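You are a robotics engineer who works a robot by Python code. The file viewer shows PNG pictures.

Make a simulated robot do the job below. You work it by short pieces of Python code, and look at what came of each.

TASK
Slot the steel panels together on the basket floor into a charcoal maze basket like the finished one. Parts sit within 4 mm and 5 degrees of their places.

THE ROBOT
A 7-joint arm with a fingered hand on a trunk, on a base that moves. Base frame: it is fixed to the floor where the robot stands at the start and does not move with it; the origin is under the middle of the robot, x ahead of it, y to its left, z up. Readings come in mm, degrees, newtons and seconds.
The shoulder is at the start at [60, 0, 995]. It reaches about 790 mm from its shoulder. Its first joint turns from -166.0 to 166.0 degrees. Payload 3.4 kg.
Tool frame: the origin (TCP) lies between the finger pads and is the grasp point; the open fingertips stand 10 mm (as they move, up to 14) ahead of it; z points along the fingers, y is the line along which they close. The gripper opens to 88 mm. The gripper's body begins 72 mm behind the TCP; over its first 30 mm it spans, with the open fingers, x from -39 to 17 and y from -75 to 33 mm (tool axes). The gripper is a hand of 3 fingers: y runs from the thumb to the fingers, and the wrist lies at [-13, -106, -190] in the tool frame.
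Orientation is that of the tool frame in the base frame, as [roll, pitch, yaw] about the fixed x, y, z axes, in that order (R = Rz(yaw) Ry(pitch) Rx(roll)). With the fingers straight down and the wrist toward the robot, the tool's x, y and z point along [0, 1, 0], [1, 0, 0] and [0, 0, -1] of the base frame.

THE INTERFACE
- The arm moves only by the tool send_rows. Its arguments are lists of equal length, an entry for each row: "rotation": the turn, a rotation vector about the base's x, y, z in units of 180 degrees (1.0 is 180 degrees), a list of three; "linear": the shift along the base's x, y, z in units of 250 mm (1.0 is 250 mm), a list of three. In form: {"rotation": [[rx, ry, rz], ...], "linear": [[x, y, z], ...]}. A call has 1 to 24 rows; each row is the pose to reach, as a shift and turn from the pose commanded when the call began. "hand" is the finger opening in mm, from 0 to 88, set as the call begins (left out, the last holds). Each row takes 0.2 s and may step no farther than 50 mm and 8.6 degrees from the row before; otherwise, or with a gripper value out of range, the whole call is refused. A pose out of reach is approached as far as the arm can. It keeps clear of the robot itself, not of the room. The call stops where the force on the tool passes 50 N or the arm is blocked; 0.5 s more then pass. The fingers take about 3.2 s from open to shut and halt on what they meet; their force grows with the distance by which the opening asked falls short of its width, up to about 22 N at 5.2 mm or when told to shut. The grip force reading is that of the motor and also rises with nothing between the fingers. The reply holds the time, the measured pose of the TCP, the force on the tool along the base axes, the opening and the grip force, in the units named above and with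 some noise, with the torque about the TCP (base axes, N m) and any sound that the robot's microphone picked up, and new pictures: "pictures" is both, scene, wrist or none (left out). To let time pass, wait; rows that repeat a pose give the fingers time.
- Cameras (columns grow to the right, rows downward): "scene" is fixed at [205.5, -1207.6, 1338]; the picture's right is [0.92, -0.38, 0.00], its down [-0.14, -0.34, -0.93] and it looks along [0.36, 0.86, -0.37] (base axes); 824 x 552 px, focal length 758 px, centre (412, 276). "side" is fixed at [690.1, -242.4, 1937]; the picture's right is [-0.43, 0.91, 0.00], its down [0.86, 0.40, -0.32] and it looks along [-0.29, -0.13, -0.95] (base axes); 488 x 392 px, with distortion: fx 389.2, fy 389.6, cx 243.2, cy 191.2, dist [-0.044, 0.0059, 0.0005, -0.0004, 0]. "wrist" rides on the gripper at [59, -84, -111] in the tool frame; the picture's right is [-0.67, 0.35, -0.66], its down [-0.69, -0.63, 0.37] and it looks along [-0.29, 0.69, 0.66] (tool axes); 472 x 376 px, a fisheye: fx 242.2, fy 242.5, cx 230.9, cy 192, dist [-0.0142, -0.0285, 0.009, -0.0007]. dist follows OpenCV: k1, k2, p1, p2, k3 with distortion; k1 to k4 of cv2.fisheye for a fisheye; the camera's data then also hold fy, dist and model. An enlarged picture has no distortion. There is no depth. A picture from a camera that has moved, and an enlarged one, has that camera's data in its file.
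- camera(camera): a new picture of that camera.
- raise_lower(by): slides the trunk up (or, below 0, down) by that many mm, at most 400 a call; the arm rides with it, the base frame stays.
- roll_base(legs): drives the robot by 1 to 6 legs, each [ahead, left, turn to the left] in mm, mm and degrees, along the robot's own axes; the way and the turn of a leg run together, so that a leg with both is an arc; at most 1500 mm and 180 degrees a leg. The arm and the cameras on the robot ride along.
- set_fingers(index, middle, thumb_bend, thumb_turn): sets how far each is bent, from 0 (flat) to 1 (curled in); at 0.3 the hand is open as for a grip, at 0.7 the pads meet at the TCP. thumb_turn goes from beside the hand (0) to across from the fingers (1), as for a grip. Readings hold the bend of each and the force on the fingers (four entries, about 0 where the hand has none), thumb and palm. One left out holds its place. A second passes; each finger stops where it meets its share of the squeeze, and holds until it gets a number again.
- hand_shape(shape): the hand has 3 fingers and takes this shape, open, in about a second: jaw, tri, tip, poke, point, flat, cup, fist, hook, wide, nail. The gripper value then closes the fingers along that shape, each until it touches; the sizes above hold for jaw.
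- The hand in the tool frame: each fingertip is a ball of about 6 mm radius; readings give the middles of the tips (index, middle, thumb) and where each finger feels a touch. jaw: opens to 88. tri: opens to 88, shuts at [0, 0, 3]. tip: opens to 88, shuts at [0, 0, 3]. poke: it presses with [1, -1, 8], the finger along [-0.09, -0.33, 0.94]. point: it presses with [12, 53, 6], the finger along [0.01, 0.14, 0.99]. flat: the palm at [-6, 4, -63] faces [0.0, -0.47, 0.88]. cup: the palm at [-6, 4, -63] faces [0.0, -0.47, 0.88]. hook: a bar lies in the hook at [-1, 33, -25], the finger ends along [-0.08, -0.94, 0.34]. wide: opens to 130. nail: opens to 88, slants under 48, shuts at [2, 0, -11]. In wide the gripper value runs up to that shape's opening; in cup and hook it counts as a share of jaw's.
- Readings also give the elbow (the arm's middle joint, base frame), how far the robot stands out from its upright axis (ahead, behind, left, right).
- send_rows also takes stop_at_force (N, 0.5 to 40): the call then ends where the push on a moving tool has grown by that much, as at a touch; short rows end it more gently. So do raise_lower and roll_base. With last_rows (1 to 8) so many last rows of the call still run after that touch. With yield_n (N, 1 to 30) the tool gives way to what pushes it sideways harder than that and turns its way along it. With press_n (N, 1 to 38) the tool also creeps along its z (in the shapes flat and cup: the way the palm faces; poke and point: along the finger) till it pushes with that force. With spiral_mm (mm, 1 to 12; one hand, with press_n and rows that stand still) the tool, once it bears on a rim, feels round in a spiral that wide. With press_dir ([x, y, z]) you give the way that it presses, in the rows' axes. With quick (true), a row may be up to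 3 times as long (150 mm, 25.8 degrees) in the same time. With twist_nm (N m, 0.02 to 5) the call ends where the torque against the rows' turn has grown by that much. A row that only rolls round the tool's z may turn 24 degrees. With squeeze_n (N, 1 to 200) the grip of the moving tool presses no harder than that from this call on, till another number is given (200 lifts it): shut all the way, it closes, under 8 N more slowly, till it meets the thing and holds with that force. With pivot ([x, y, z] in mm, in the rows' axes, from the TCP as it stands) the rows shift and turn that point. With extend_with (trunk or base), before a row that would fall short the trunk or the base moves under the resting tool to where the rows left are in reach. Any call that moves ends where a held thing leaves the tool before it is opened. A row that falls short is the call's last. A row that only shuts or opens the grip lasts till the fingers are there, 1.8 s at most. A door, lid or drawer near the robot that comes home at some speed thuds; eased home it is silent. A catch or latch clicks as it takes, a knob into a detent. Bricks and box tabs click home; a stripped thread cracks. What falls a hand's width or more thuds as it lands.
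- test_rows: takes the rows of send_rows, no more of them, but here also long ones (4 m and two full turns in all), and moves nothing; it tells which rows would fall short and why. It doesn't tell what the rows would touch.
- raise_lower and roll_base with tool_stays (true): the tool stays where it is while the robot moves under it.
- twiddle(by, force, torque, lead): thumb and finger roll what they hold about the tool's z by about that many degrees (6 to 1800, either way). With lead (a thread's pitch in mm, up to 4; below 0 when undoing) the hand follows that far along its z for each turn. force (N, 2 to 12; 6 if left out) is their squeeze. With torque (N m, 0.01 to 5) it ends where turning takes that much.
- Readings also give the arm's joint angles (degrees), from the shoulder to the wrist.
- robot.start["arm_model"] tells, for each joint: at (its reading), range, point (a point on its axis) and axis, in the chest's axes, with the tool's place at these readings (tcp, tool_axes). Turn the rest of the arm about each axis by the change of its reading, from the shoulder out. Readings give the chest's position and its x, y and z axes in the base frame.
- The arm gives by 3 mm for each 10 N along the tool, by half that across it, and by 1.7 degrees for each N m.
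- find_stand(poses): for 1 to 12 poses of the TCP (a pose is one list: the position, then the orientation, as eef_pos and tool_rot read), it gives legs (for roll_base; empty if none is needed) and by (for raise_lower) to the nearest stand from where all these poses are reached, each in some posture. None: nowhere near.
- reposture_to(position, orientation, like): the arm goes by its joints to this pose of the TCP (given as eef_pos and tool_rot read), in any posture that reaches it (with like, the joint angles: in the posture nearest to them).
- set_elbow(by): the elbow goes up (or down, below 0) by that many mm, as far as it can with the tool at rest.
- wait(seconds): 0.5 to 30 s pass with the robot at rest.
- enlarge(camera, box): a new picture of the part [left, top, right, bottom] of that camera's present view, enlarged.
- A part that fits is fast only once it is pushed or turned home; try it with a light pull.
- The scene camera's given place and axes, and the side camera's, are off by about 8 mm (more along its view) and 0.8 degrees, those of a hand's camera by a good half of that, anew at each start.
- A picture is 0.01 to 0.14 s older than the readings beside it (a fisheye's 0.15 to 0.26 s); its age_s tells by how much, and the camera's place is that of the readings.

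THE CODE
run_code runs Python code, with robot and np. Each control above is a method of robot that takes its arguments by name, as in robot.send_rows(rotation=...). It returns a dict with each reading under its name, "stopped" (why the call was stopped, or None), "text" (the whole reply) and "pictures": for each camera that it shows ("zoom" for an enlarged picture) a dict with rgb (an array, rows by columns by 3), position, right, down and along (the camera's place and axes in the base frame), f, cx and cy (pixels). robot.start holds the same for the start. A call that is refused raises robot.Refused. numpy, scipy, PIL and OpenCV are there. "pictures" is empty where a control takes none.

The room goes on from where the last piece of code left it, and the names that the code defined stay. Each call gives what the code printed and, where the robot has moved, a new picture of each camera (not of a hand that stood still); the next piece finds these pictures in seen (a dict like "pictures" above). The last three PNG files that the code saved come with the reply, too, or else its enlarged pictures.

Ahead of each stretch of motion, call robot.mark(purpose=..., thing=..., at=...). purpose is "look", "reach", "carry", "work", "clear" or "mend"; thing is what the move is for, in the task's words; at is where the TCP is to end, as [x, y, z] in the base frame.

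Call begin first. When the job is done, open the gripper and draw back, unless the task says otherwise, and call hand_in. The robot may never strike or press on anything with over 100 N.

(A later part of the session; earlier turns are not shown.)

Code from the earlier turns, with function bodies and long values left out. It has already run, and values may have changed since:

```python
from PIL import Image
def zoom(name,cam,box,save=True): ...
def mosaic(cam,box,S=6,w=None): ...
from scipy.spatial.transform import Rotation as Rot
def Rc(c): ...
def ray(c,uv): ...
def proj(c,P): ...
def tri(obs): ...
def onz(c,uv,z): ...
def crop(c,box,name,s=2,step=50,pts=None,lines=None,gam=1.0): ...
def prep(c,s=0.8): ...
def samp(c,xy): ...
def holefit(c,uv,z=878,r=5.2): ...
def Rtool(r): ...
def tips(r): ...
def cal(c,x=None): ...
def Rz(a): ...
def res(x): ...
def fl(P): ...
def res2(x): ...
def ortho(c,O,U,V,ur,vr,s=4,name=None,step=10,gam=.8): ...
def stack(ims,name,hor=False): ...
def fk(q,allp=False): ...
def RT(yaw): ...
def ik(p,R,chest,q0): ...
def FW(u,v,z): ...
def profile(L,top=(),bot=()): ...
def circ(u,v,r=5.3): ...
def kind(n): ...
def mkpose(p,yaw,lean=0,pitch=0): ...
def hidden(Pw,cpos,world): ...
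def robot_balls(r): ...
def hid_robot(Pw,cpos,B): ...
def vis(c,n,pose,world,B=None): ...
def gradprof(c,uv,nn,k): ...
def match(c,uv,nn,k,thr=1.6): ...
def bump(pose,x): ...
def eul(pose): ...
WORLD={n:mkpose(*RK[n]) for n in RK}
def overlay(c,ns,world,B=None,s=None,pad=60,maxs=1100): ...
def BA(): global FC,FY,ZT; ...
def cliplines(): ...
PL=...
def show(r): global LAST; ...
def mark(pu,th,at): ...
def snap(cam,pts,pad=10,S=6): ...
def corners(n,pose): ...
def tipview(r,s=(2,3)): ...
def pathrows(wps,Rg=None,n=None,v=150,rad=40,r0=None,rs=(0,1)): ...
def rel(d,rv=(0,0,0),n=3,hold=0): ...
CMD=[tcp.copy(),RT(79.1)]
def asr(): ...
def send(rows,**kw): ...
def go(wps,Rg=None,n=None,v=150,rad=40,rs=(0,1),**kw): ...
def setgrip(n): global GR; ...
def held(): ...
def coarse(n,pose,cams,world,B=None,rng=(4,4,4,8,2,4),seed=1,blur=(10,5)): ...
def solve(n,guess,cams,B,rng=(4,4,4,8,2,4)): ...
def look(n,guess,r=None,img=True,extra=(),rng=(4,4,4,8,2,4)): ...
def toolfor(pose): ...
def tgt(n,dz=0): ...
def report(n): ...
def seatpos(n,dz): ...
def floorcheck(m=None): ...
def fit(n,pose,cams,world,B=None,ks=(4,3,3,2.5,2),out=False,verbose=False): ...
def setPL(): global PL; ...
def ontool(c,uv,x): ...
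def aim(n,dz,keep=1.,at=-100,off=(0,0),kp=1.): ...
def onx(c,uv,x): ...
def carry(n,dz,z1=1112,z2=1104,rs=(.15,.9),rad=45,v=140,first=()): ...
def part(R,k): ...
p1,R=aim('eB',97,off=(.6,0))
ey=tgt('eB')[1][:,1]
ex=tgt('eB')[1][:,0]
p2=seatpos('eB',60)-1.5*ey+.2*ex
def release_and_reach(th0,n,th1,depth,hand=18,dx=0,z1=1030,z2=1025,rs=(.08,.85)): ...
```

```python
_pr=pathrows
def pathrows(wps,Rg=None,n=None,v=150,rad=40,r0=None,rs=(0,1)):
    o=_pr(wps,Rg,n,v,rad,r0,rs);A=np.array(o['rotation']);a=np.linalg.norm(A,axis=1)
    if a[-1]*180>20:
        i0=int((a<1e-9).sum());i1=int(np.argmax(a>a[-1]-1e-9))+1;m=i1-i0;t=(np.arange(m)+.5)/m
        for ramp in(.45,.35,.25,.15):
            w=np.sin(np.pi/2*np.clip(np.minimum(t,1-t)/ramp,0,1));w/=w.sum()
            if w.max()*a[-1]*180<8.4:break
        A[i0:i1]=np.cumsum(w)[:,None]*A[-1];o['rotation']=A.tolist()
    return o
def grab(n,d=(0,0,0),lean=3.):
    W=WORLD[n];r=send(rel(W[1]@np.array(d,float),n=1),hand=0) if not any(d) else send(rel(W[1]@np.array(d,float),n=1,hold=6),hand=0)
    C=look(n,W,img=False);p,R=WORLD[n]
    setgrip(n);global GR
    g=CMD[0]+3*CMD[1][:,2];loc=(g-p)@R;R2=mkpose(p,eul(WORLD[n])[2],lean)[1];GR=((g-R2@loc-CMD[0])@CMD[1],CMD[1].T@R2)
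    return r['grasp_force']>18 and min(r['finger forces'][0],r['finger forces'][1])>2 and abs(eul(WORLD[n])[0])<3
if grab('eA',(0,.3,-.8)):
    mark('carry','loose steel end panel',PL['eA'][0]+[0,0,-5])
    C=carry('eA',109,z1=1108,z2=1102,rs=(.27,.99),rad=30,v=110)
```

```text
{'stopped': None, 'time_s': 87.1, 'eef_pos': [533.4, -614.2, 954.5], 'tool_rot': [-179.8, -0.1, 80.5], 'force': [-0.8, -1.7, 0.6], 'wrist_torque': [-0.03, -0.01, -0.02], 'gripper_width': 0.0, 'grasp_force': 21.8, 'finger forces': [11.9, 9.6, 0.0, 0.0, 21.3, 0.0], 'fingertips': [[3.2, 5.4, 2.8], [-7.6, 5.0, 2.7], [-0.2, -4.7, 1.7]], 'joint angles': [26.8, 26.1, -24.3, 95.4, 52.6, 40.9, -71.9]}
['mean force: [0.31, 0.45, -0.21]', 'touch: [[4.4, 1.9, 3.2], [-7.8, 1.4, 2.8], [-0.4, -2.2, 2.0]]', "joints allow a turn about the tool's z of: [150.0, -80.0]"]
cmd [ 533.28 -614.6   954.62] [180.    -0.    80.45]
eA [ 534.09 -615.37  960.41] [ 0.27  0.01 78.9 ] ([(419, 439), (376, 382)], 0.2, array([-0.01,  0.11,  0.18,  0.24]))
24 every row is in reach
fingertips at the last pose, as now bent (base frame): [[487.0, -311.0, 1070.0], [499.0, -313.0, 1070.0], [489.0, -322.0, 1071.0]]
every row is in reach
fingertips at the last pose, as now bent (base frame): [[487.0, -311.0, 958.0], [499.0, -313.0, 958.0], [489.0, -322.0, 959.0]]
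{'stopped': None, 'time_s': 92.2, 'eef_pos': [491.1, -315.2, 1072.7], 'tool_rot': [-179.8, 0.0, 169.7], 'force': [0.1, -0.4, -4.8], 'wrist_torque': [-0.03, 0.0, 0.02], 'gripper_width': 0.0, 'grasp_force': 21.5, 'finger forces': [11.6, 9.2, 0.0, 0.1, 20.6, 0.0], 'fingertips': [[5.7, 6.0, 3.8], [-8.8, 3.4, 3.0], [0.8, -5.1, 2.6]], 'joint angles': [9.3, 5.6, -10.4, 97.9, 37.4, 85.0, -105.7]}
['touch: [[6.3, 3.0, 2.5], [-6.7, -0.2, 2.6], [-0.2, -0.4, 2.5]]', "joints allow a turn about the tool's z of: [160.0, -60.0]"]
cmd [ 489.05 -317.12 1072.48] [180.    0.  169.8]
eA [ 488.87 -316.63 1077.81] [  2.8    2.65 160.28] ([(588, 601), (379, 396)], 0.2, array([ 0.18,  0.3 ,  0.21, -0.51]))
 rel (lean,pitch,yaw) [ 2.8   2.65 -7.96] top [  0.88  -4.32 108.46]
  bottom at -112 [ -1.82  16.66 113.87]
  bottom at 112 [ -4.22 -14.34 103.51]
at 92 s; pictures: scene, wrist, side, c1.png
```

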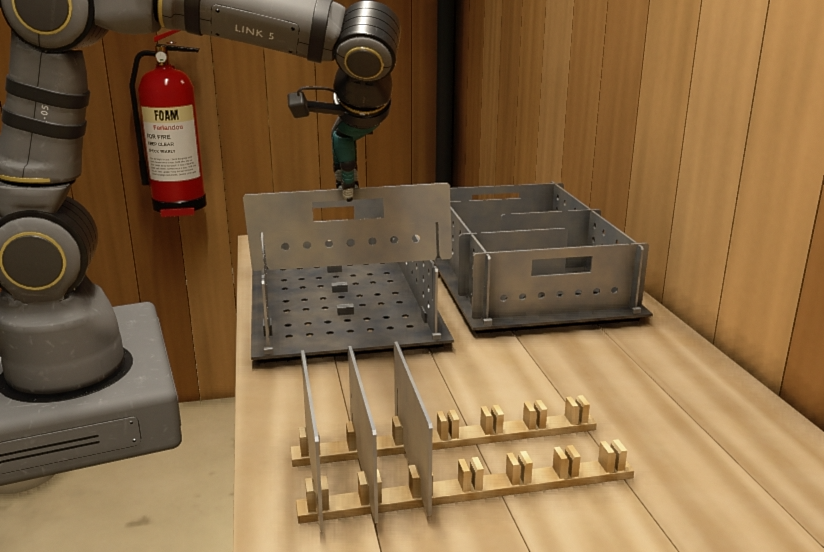

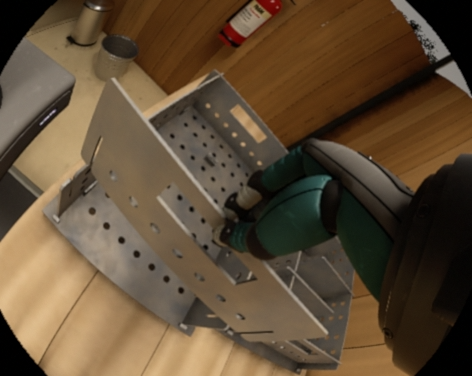

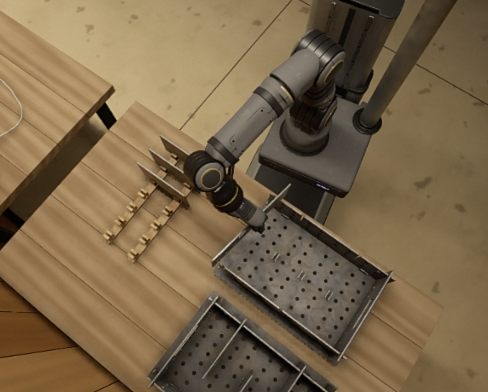

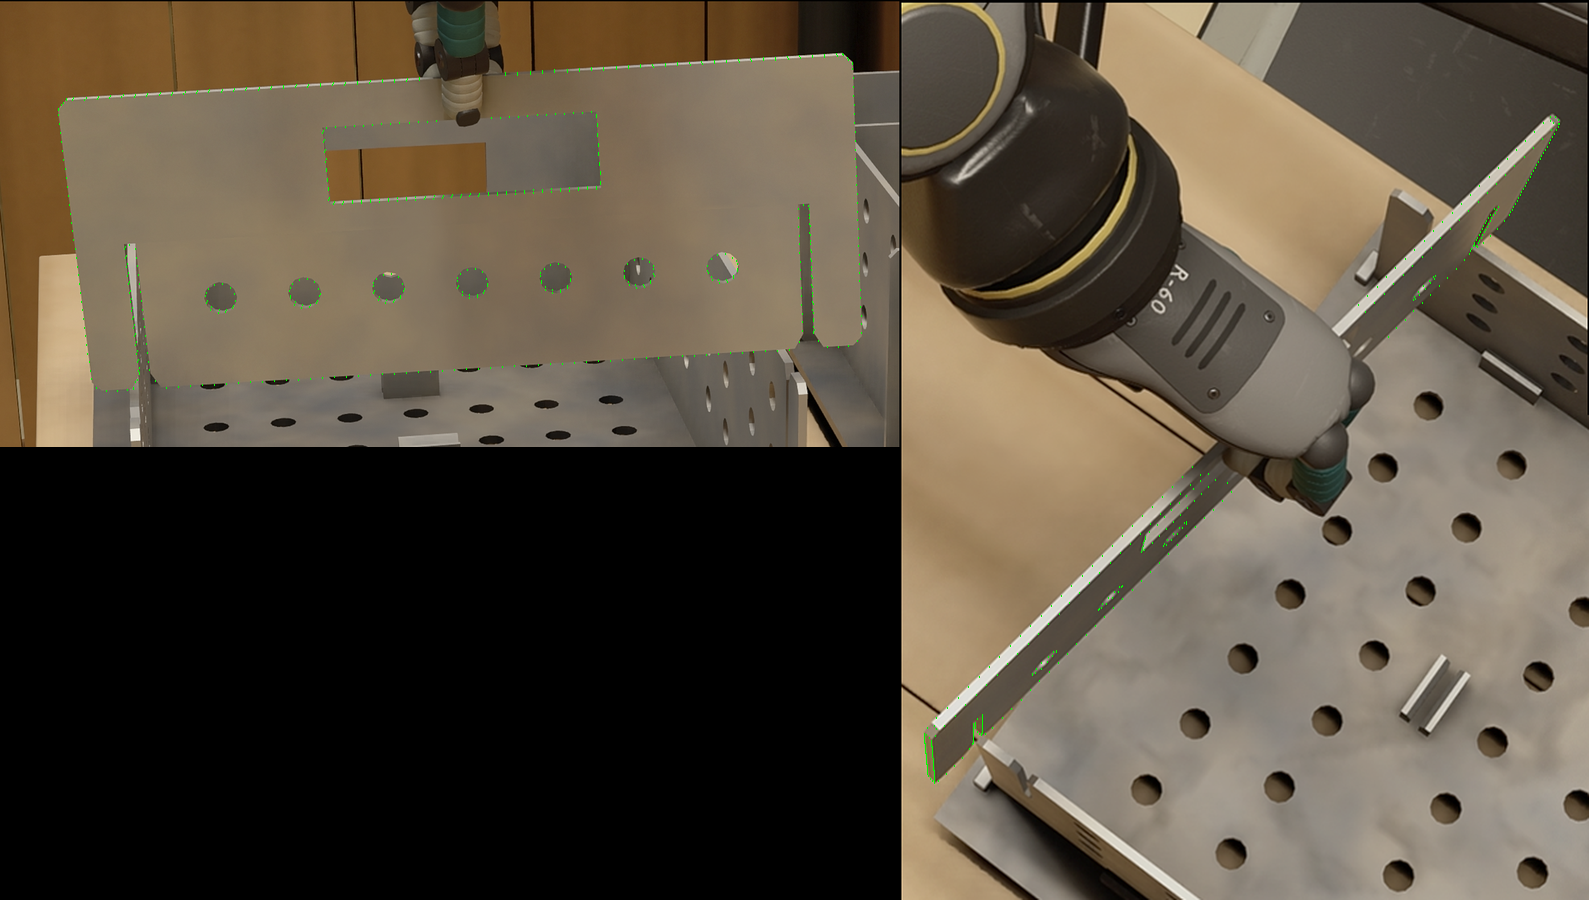

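```python
r=show(robot.wait(seconds=1.0));C=look('eA',WORLD['eA'],rng=(3,3,2,3,3,8));report('eA')
```

```text
{'stopped': None, 'time_s': 93.2, 'eef_pos': [491.0, -315.2, 1072.9], 'tool_rot': [-179.7, 0.0, 169.7], 'force': [1.0, -0.4, -5.9], 'wrist_torque': [0.0, -0.02, -0.01], 'gripper_width': 0.0, 'grasp_force': 21.9, 'finger forces': [11.8, 8.8, 0.0, 0.1, 20.4, 0.1], 'fingertips': [[5.7, 6.0, 3.8], [-8.8, 3.4, 3.0], [0.8, -5.1, 2.6]], 'joint angles': [9.3, 5.5, -10.4, 97.9, 37.3, 85.0, -105.6]}
['mean force: [-0.33, 0.15, -5.23]', 'touch: [[6.0, 3.0, 3.1], [-8.2, 0.2, 1.5], [0.4, -1.5, 2.1]]']
eA [ 488.75 -316.57 1077.89] [  2.51   2.67 159.79] ([(582, 599), (382, 397)], 0.19, array([ 0.21,  0.07, -0.01, -0.52]))
 rel (lean,pitch,yaw) [ 2.51  2.67 -8.45] top [  1.01  -4.35 108.54]
  bottom at -112 [ -1.62  17.12 113.98]
  bottom at 112 [ -4.3  -15.78 103.52]
at 93 s; pictures: scene, wrist, side, c1.png
```

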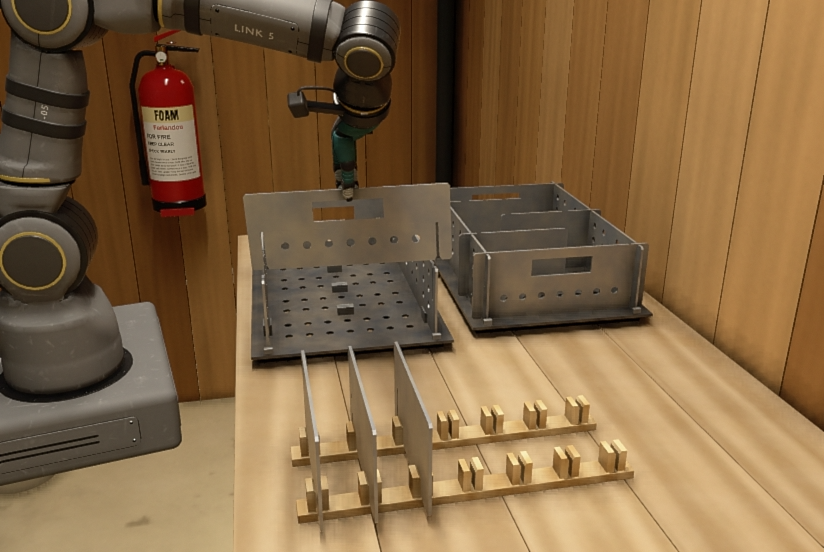

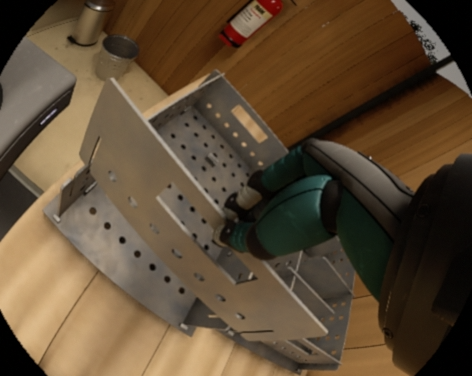

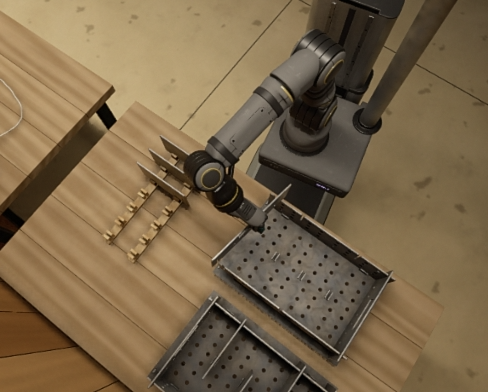

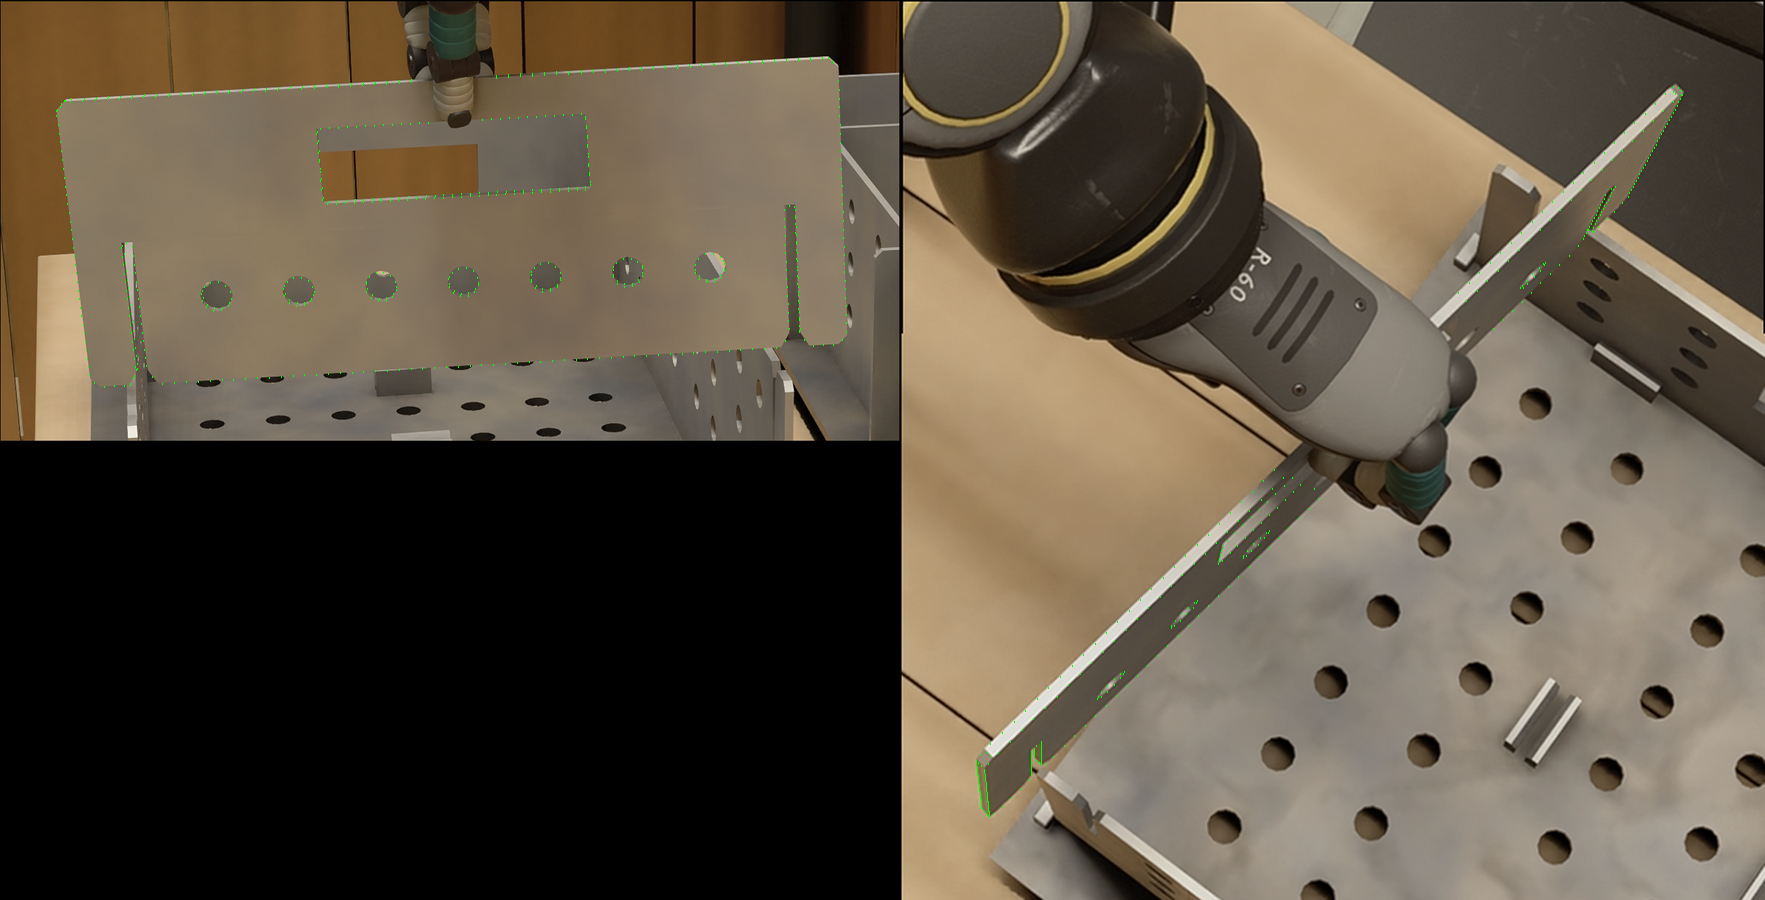

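```python
setgrip('eA');p,R=aim('eA',108.5,off=(.1,0))
r=go([p],part(R,.9),n=12);C=look('eA',held(),extra=corners('eA',tgt('eA',50)),rng=(3,3,2,3,3,9));report('eA')
```

```text
{'stopped': None, 'time_s': 96.2, 'eef_pos': [487.0, -315.8, 1073.1], 'tool_rot': [-179.7, 0.1, 177.2], 'force': [-0.7, 0.0, -6.7], 'wrist_torque': [0.04, 0.0, 0.02], 'gripper_width': 0.0, 'grasp_force': 22.2, 'finger forces': [10.1, 9.6, 0.0, 0.0, 19.4, 0.0], 'fingertips': [[3.6, 4.5, 3.3], [-11.2, 4.7, 3.1], [-1.2, -5.2, 2.3]], 'joint angles': [9.4, 7.6, -9.8, 95.4, 36.3, 89.2, -110.9]}
['touch: [[3.6, 2.1, 3.4], [-10.0, 0.5, 3.3], [-0.5, -1.1, 1.9]]', "joints allow a turn about the tool's z of: [240.0, -60.0]"]
cmd [ 485.45 -316.27 1072.23] [180.    -0.   177.41]
eA [ 486.7  -315.84 1077.9 ] [  3.31   2.98 170.68] ([(622, 641), (368, 389)], 0.23, array([ 0.04,  0.36,  0.24, -0.44]))
 rel (lean,pitch,yaw) [3.31 2.98 2.44] top [  3.16  -4.65 108.55]
  bottom at -112 [ -2.02  -3.85 114.67]
  bottom at 112 [ -2.52   5.67 103.03]
at 96 s; pictures: scene, wrist, side, c1.png
```

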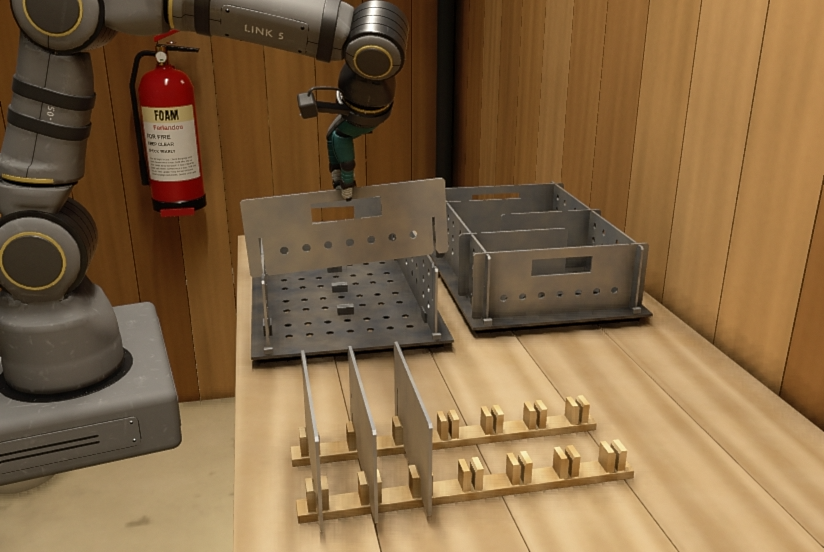

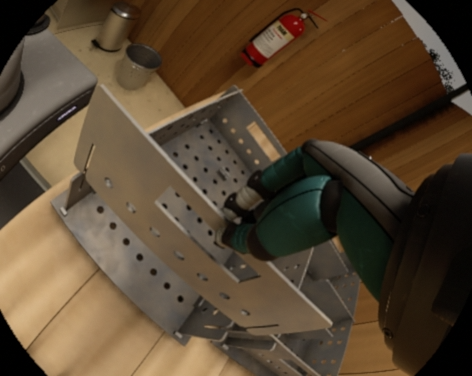

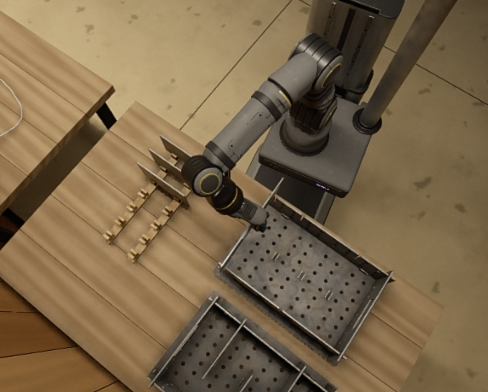

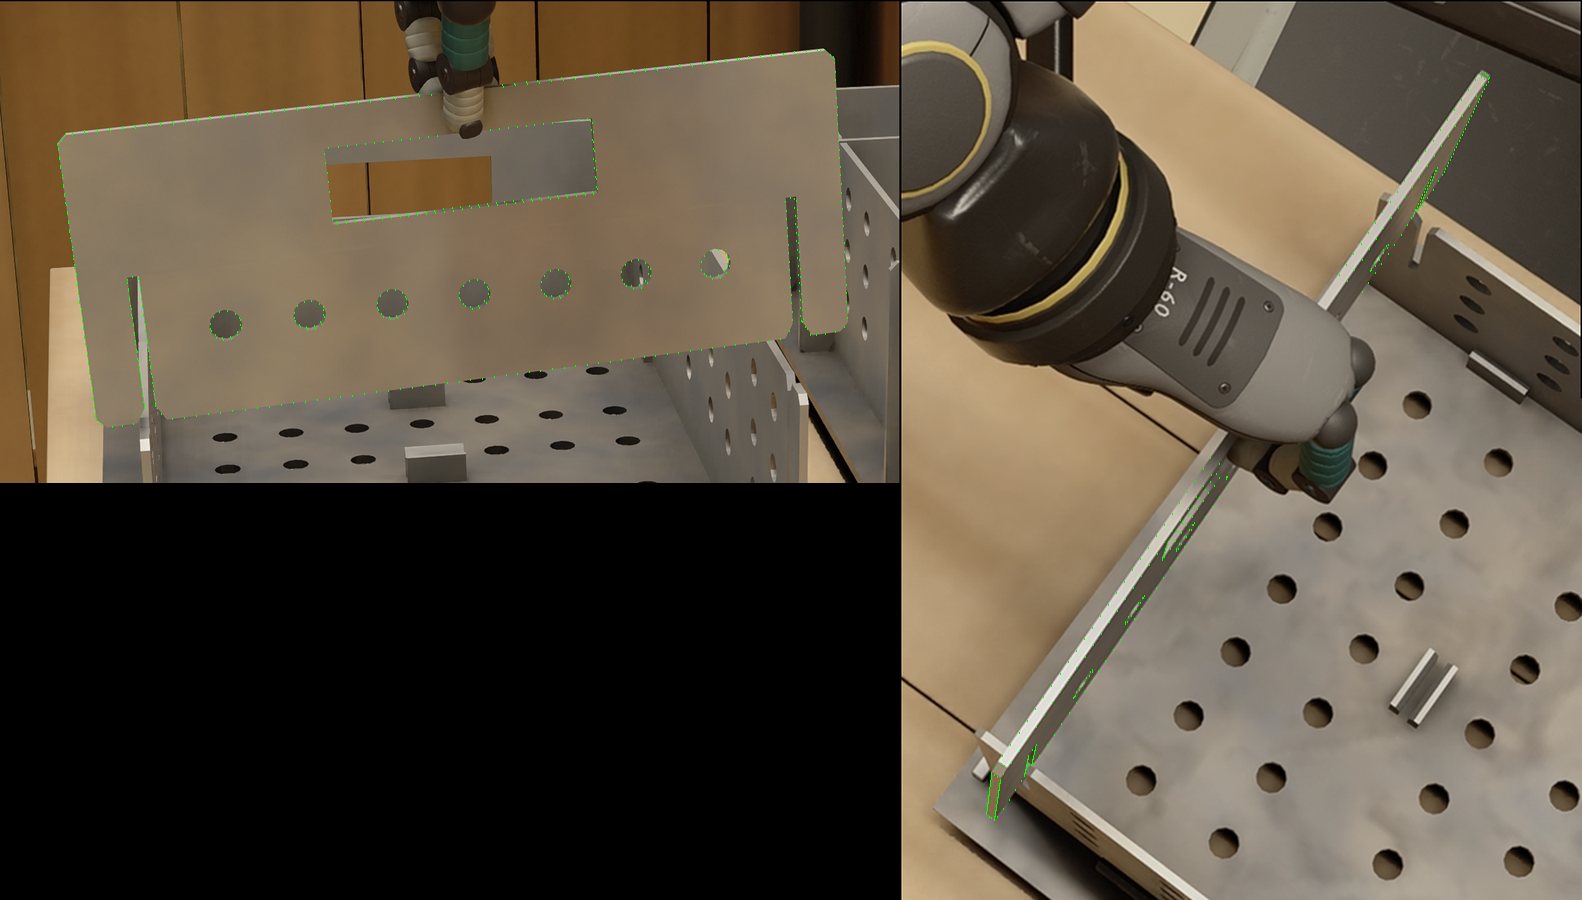

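```python
setgrip('eA');p1,R=aim('eA',105,off=(.1,0));p2,_=aim('eA',88,off=(-.5,.5))
r=go([p1,p2],part(R,.9),n=10,rs=(0,.3),rad=2,stop_at_force=4);C=look('eA',held(),rng=(3,3,3,3,3,6));report('eA')
```

```text
{'stopped': "stopped in row 10: the force on the tool changed by as much as was asked; the commanded pose now lies on the row's line, as far along as the tool got", 'time_s': 98.9, 'eef_pos': [486.7, -314.3, 1055.0], 'tool_rot': [-179.7, -0.1, 175.3], 'force': [0.9, -0.2, -5.1], 'wrist_torque': [-0.01, 0.01, -0.02], 'gripper_width': 0.0, 'grasp_force': 21.7, 'finger forces': [12.9, 8.7, 0.0, 0.0, 21.4, 0.0], 'fingertips': [[5.0, 6.0, 3.5], [-8.8, 3.1, 1.8], [0.8, -4.8, 1.3]], 'joint angles': [9.3, 7.2, -9.7, 99.3, 36.8, 85.2, -111.3]}
['touch: [[5.5, 3.1, 3.1], [-8.9, -0.3, 1.7], [0.2, -1.1, 2.5]]', "joints allow a turn about the tool's z of: [240.0, -70.0]", "stopped in row 10: the force on the tool changed by as much as was asked; the commanded pose now lies on the row's line, as far along as the tool got"]
cmd [ 486.7 -314.3 1055. ] [-179.7   -0.1  175.3]
eA [ 484.95 -313.3  1058.91] [  2.26   2.8  160.21] ([(568, 589), (371, 391)], 0.2, array([ 0.21,  0.15, -0.01, -0.65]))
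 rel (lean,pitch,yaw) [ 2.26  2.8  -8.03] top [ 5.39 -6.78 89.56]
  bottom at -112 [ 2.33 13.44 95.24]
  bottom at 112 [ -0.13 -17.82  84.28]
at 99 s; pictures: scene, wrist, side, c1.png
```

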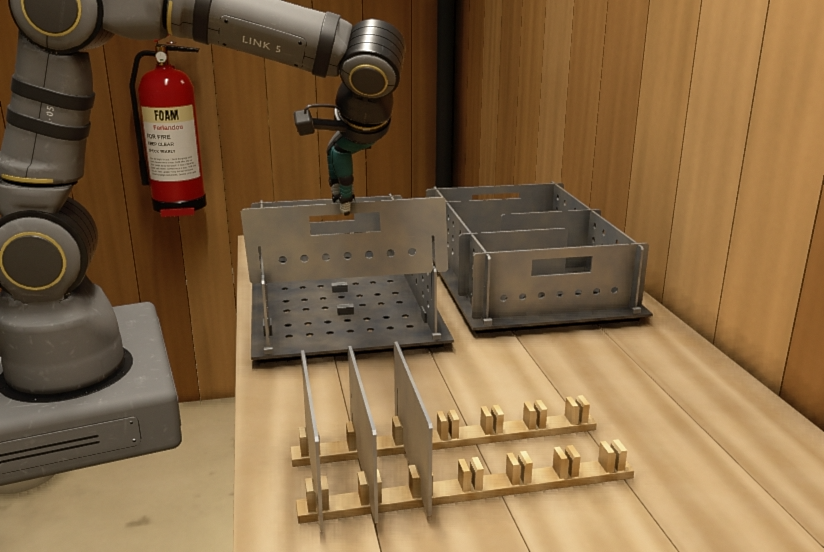

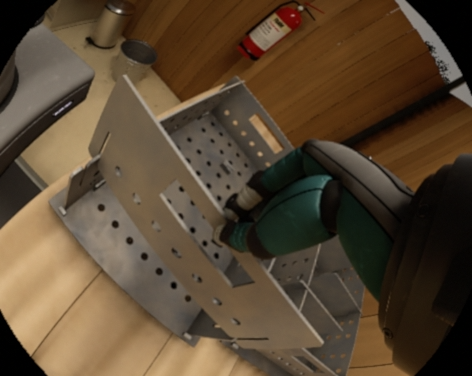

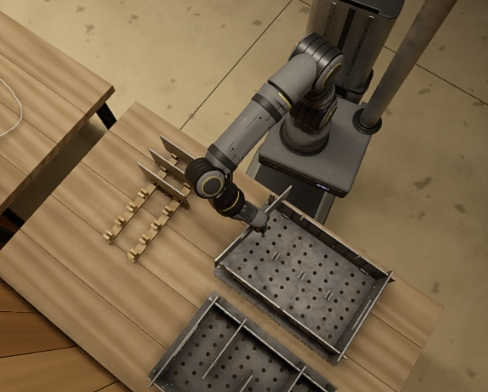

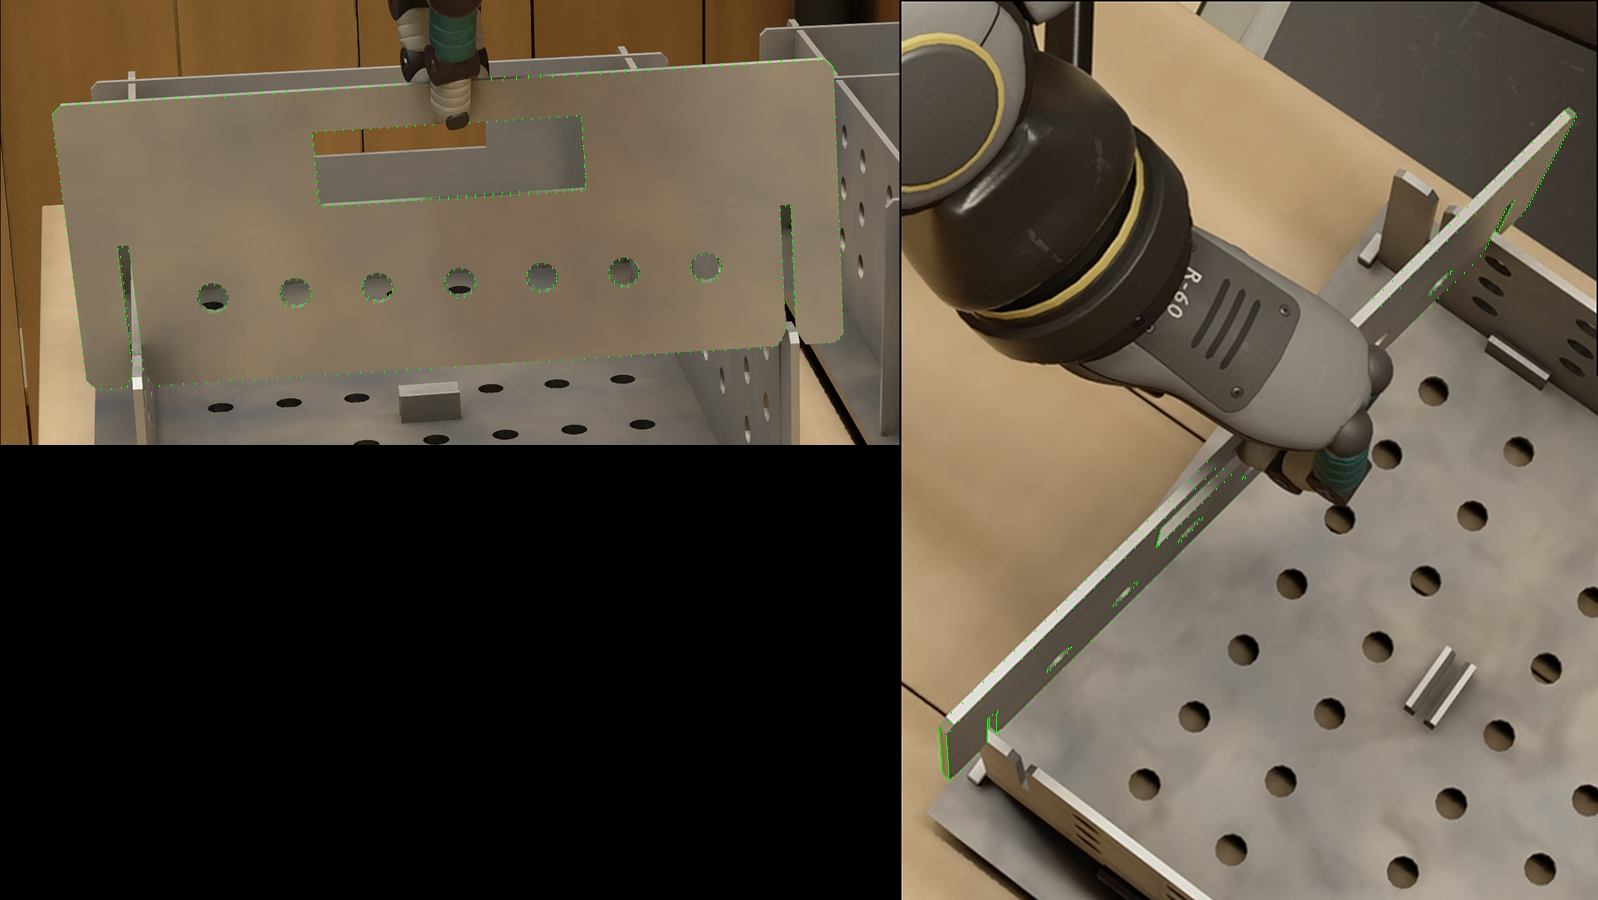

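```python
setgrip('eA');ey=tgt('eA')[1][:,1];ex=tgt('eA')[1][:,0]
r=go([CMD[0]+2.5*ey-1.5*ex+[0,0,-3]],Rz(6)@CMD[1],n=8,stop_at_force=6);C=look('eA',held(),rng=(3,3,3,3,3,9));report('eA')
print(r['bend']);a=snap('side',tips(r),12);b=robot.enlarge(camera='wrist',box=[190,170,290,270])['pictures']['zoom']
stack([Image.fromarray(a['rgb']).resize((972,780),Image.BICUBIC),Image.fromarray(b['rgb']).resize((780,780),Image.BICUBIC)],'c2',True)
```

```text
{'stopped': None, 'time_s': 100.8, 'eef_pos': [486.2, -315.9, 1051.8], 'tool_rot': [-179.8, 0.0, -179.1], 'force': [0.4, -0.8, -3.9], 'wrist_torque': [0.0, 0.03, -0.1], 'gripper_width': 0.0, 'grasp_force': 21.4, 'finger forces': [15.8, 7.8, 0.0, 0.0, 23.1, 0.0], 'fingertips': [[3.3, 5.9, 3.0], [-9.0, 2.5, 2.4], [0.8, -4.8, 1.3]], 'joint angles': [9.7, 9.8, -9.5, 96.7, 35.8, 88.6, -116.0]}
['touch: [[5.4, 4.2, 2.5], [-7.2, -1.3, 1.7], [0.3, -1.7, 1.4]]', "joints allow a turn about the tool's z of: [250.0, -70.0]"]
cmd [ 487.66 -317.05 1052.  ] [-179.7   -0.1 -178.7]
eA [ 485.21 -317.3  1056.09] [  0.38   2.11 160.46] ([(563, 584), (374, 403)], 0.18, array([ 0.18,  0.01, -0.17, -0.56]))
 rel (lean,pitch,yaw) [ 0.38  2.11 -7.78] top [ 4.33 -2.92 86.74]
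  bottom at -112 [ 1.88 13.39 90.93]
  bottom at 112 [ -0.34 -16.93  82.69]
[0.7, 0.71, 0.71, 1.0]
at 101 s; pictures: scene, wrist, side, c1.png, c2.png
```

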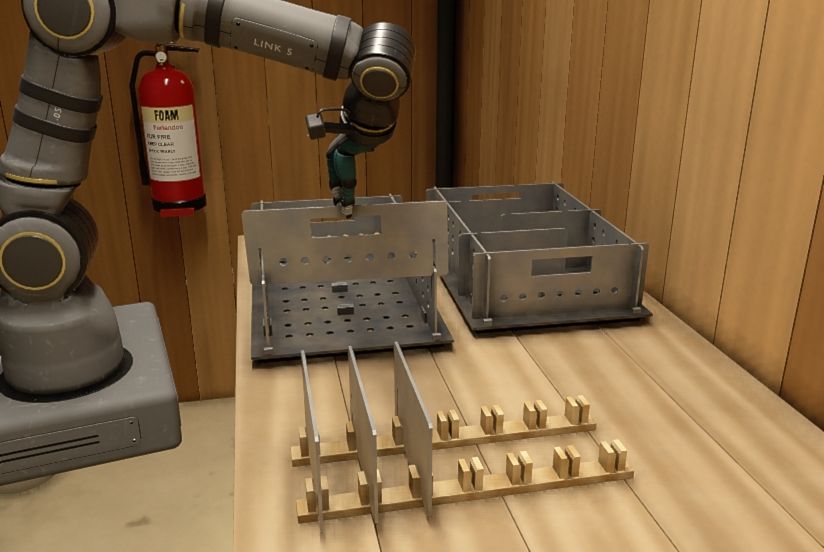

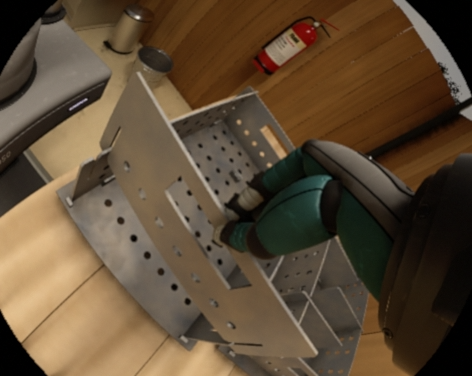

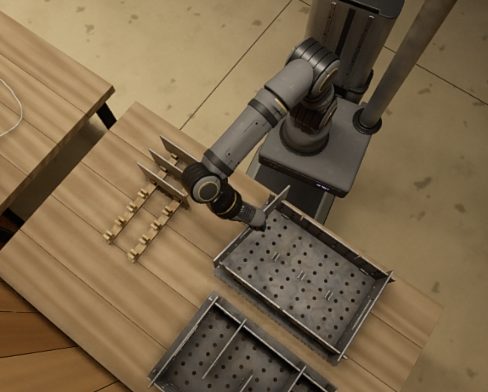

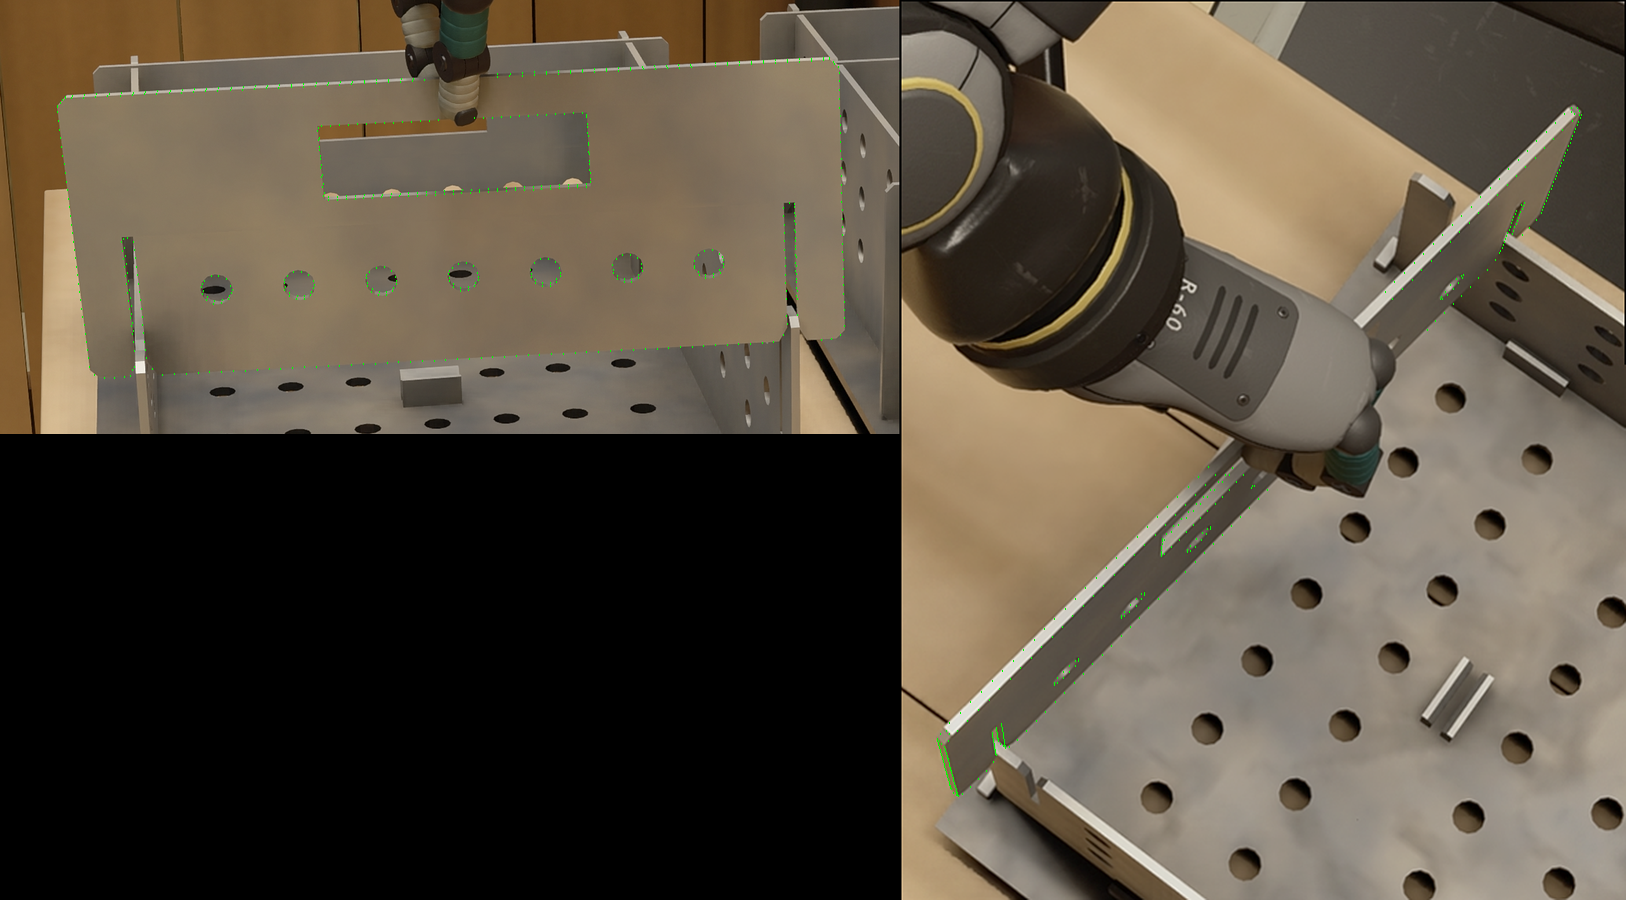

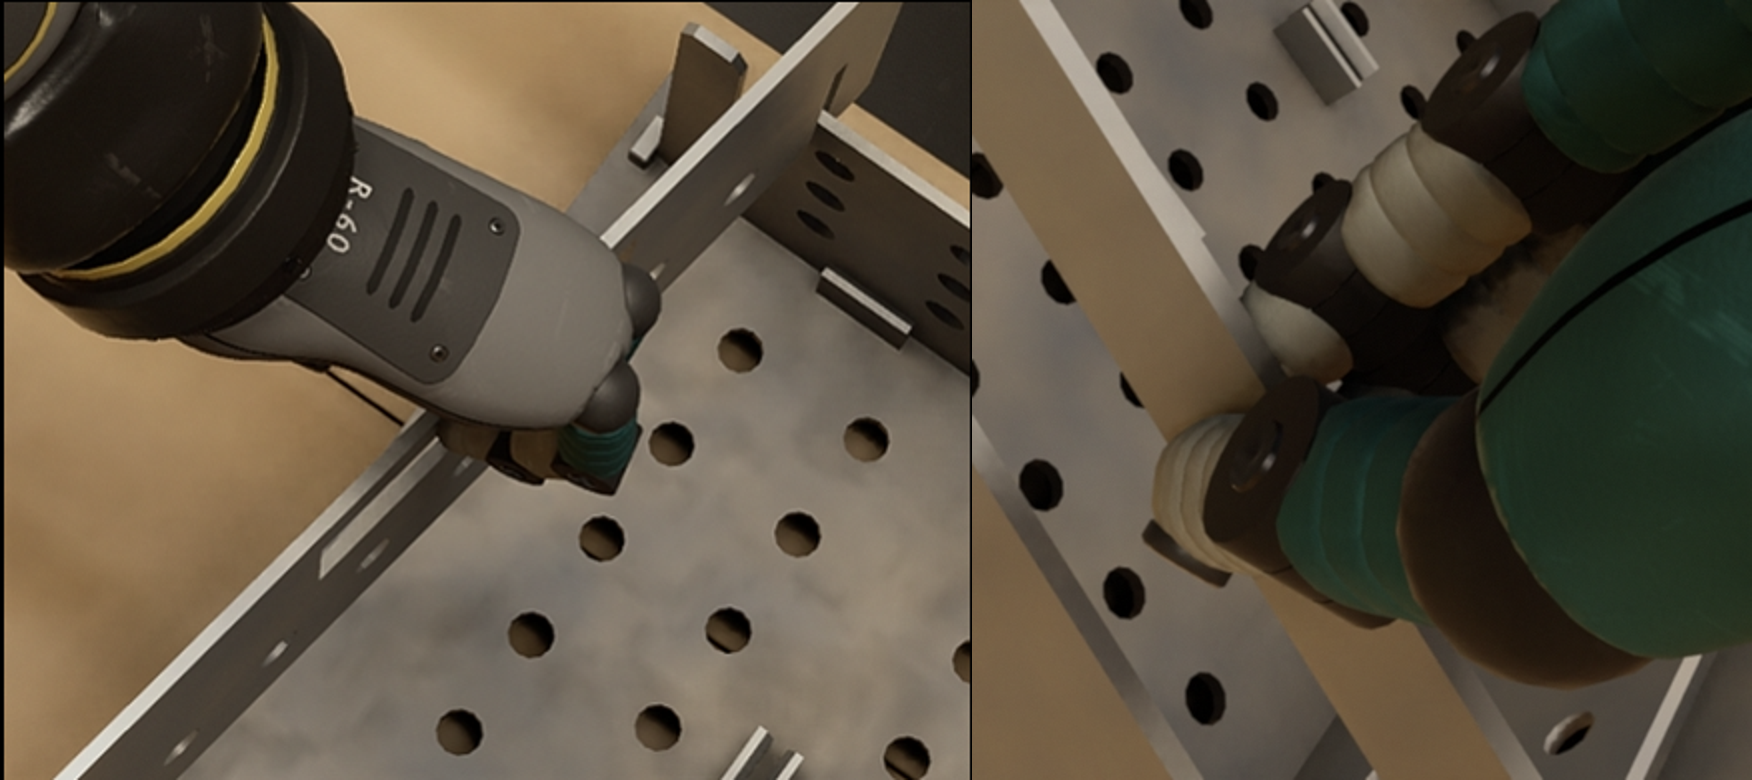

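```python
mark('mend','loose steel end panel',CMD[0]+[0,0,10])
setgrip('eA')
r=go([CMD[0]+.5*ex-1*ey+[0,0,10]],n=6);r=show(robot.wait(seconds=.5));C=look('eA',held(),rng=(3,3,3,4,3,9));report('eA')
```

```text
{'stopped': None, 'time_s': 102.6, 'eef_pos': [486.6, -315.5, 1058.2], 'tool_rot': [-179.8, 0.0, -179.1], 'force': [-3.3, 2.9, -10.4], 'wrist_torque': [0.1, -0.09, -0.2], 'gripper_width': 0.0, 'grasp_force': 22.7, 'finger forces': [17.6, 7.3, 0.0, 0.1, 24.2, 0.1], 'fingertips': [[12.7, 4.8, 4.2], [-9.0, 2.5, 2.4], [2.0, -6.2, 3.5]], 'joint angles': [9.6, 9.3, -9.3, 95.8, 35.8, 89.6, -114.9]}
['touch: [[11.9, 3.1, 4.6], [-7.1, -0.9, 4.1], [1.3, -3.2, 1.9]]', "joints allow a turn about the tool's z of: [250.0, -60.0]"]
cmd [ 487.37 -315.97 1062.  ] [-179.7   -0.1 -178.7]
{'stopped': None, 'time_s': 103.1, 'eef_pos': [486.6, -315.9, 1058.4], 'tool_rot': [-179.8, 0.0, -179.0], 'force': [-1.7, 2.1, -10.5], 'wrist_torque': [0.06, 0.0, -0.1], 'gripper_width': 0.0, 'grasp_force': 22.1, 'finger forces': [13.3, 9.9, 0.0, 0.1, 22.7, 0.1], 'fingertips': [[9.0, 6.2, 3.8], [-7.8, 2.6, 3.0], [0.7, -5.4, 2.7]], 'joint angles': [9.6, 9.4, -9.3, 95.8, 35.8, 89.6, -115.0]}
['mean force: [-2.57, 2.01, -10.67]', 'touch: [[10.1, 4.4, 4.1], [-5.7, -0.1, 5.6], [-0.5, -2.1, 1.7]]']
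eA [ 482.47 -316.78 1061.86] [ -7.82   4.74 167.86] ([(560, 582), (396, 409)], 0.17, array([ 0.23,  0.03, -0.03, -0.63]))
 rel (lean,pitch,yaw) [-7.82  4.74 -0.38] top [ 7.11 -2.87 92.51]
  bottom at -112 [ -0.78 -15.67 103.03]
  bottom at 112 [ -1.55 -17.15  84.53]
at 103 s; pictures: scene, wrist, side, c1.png
```

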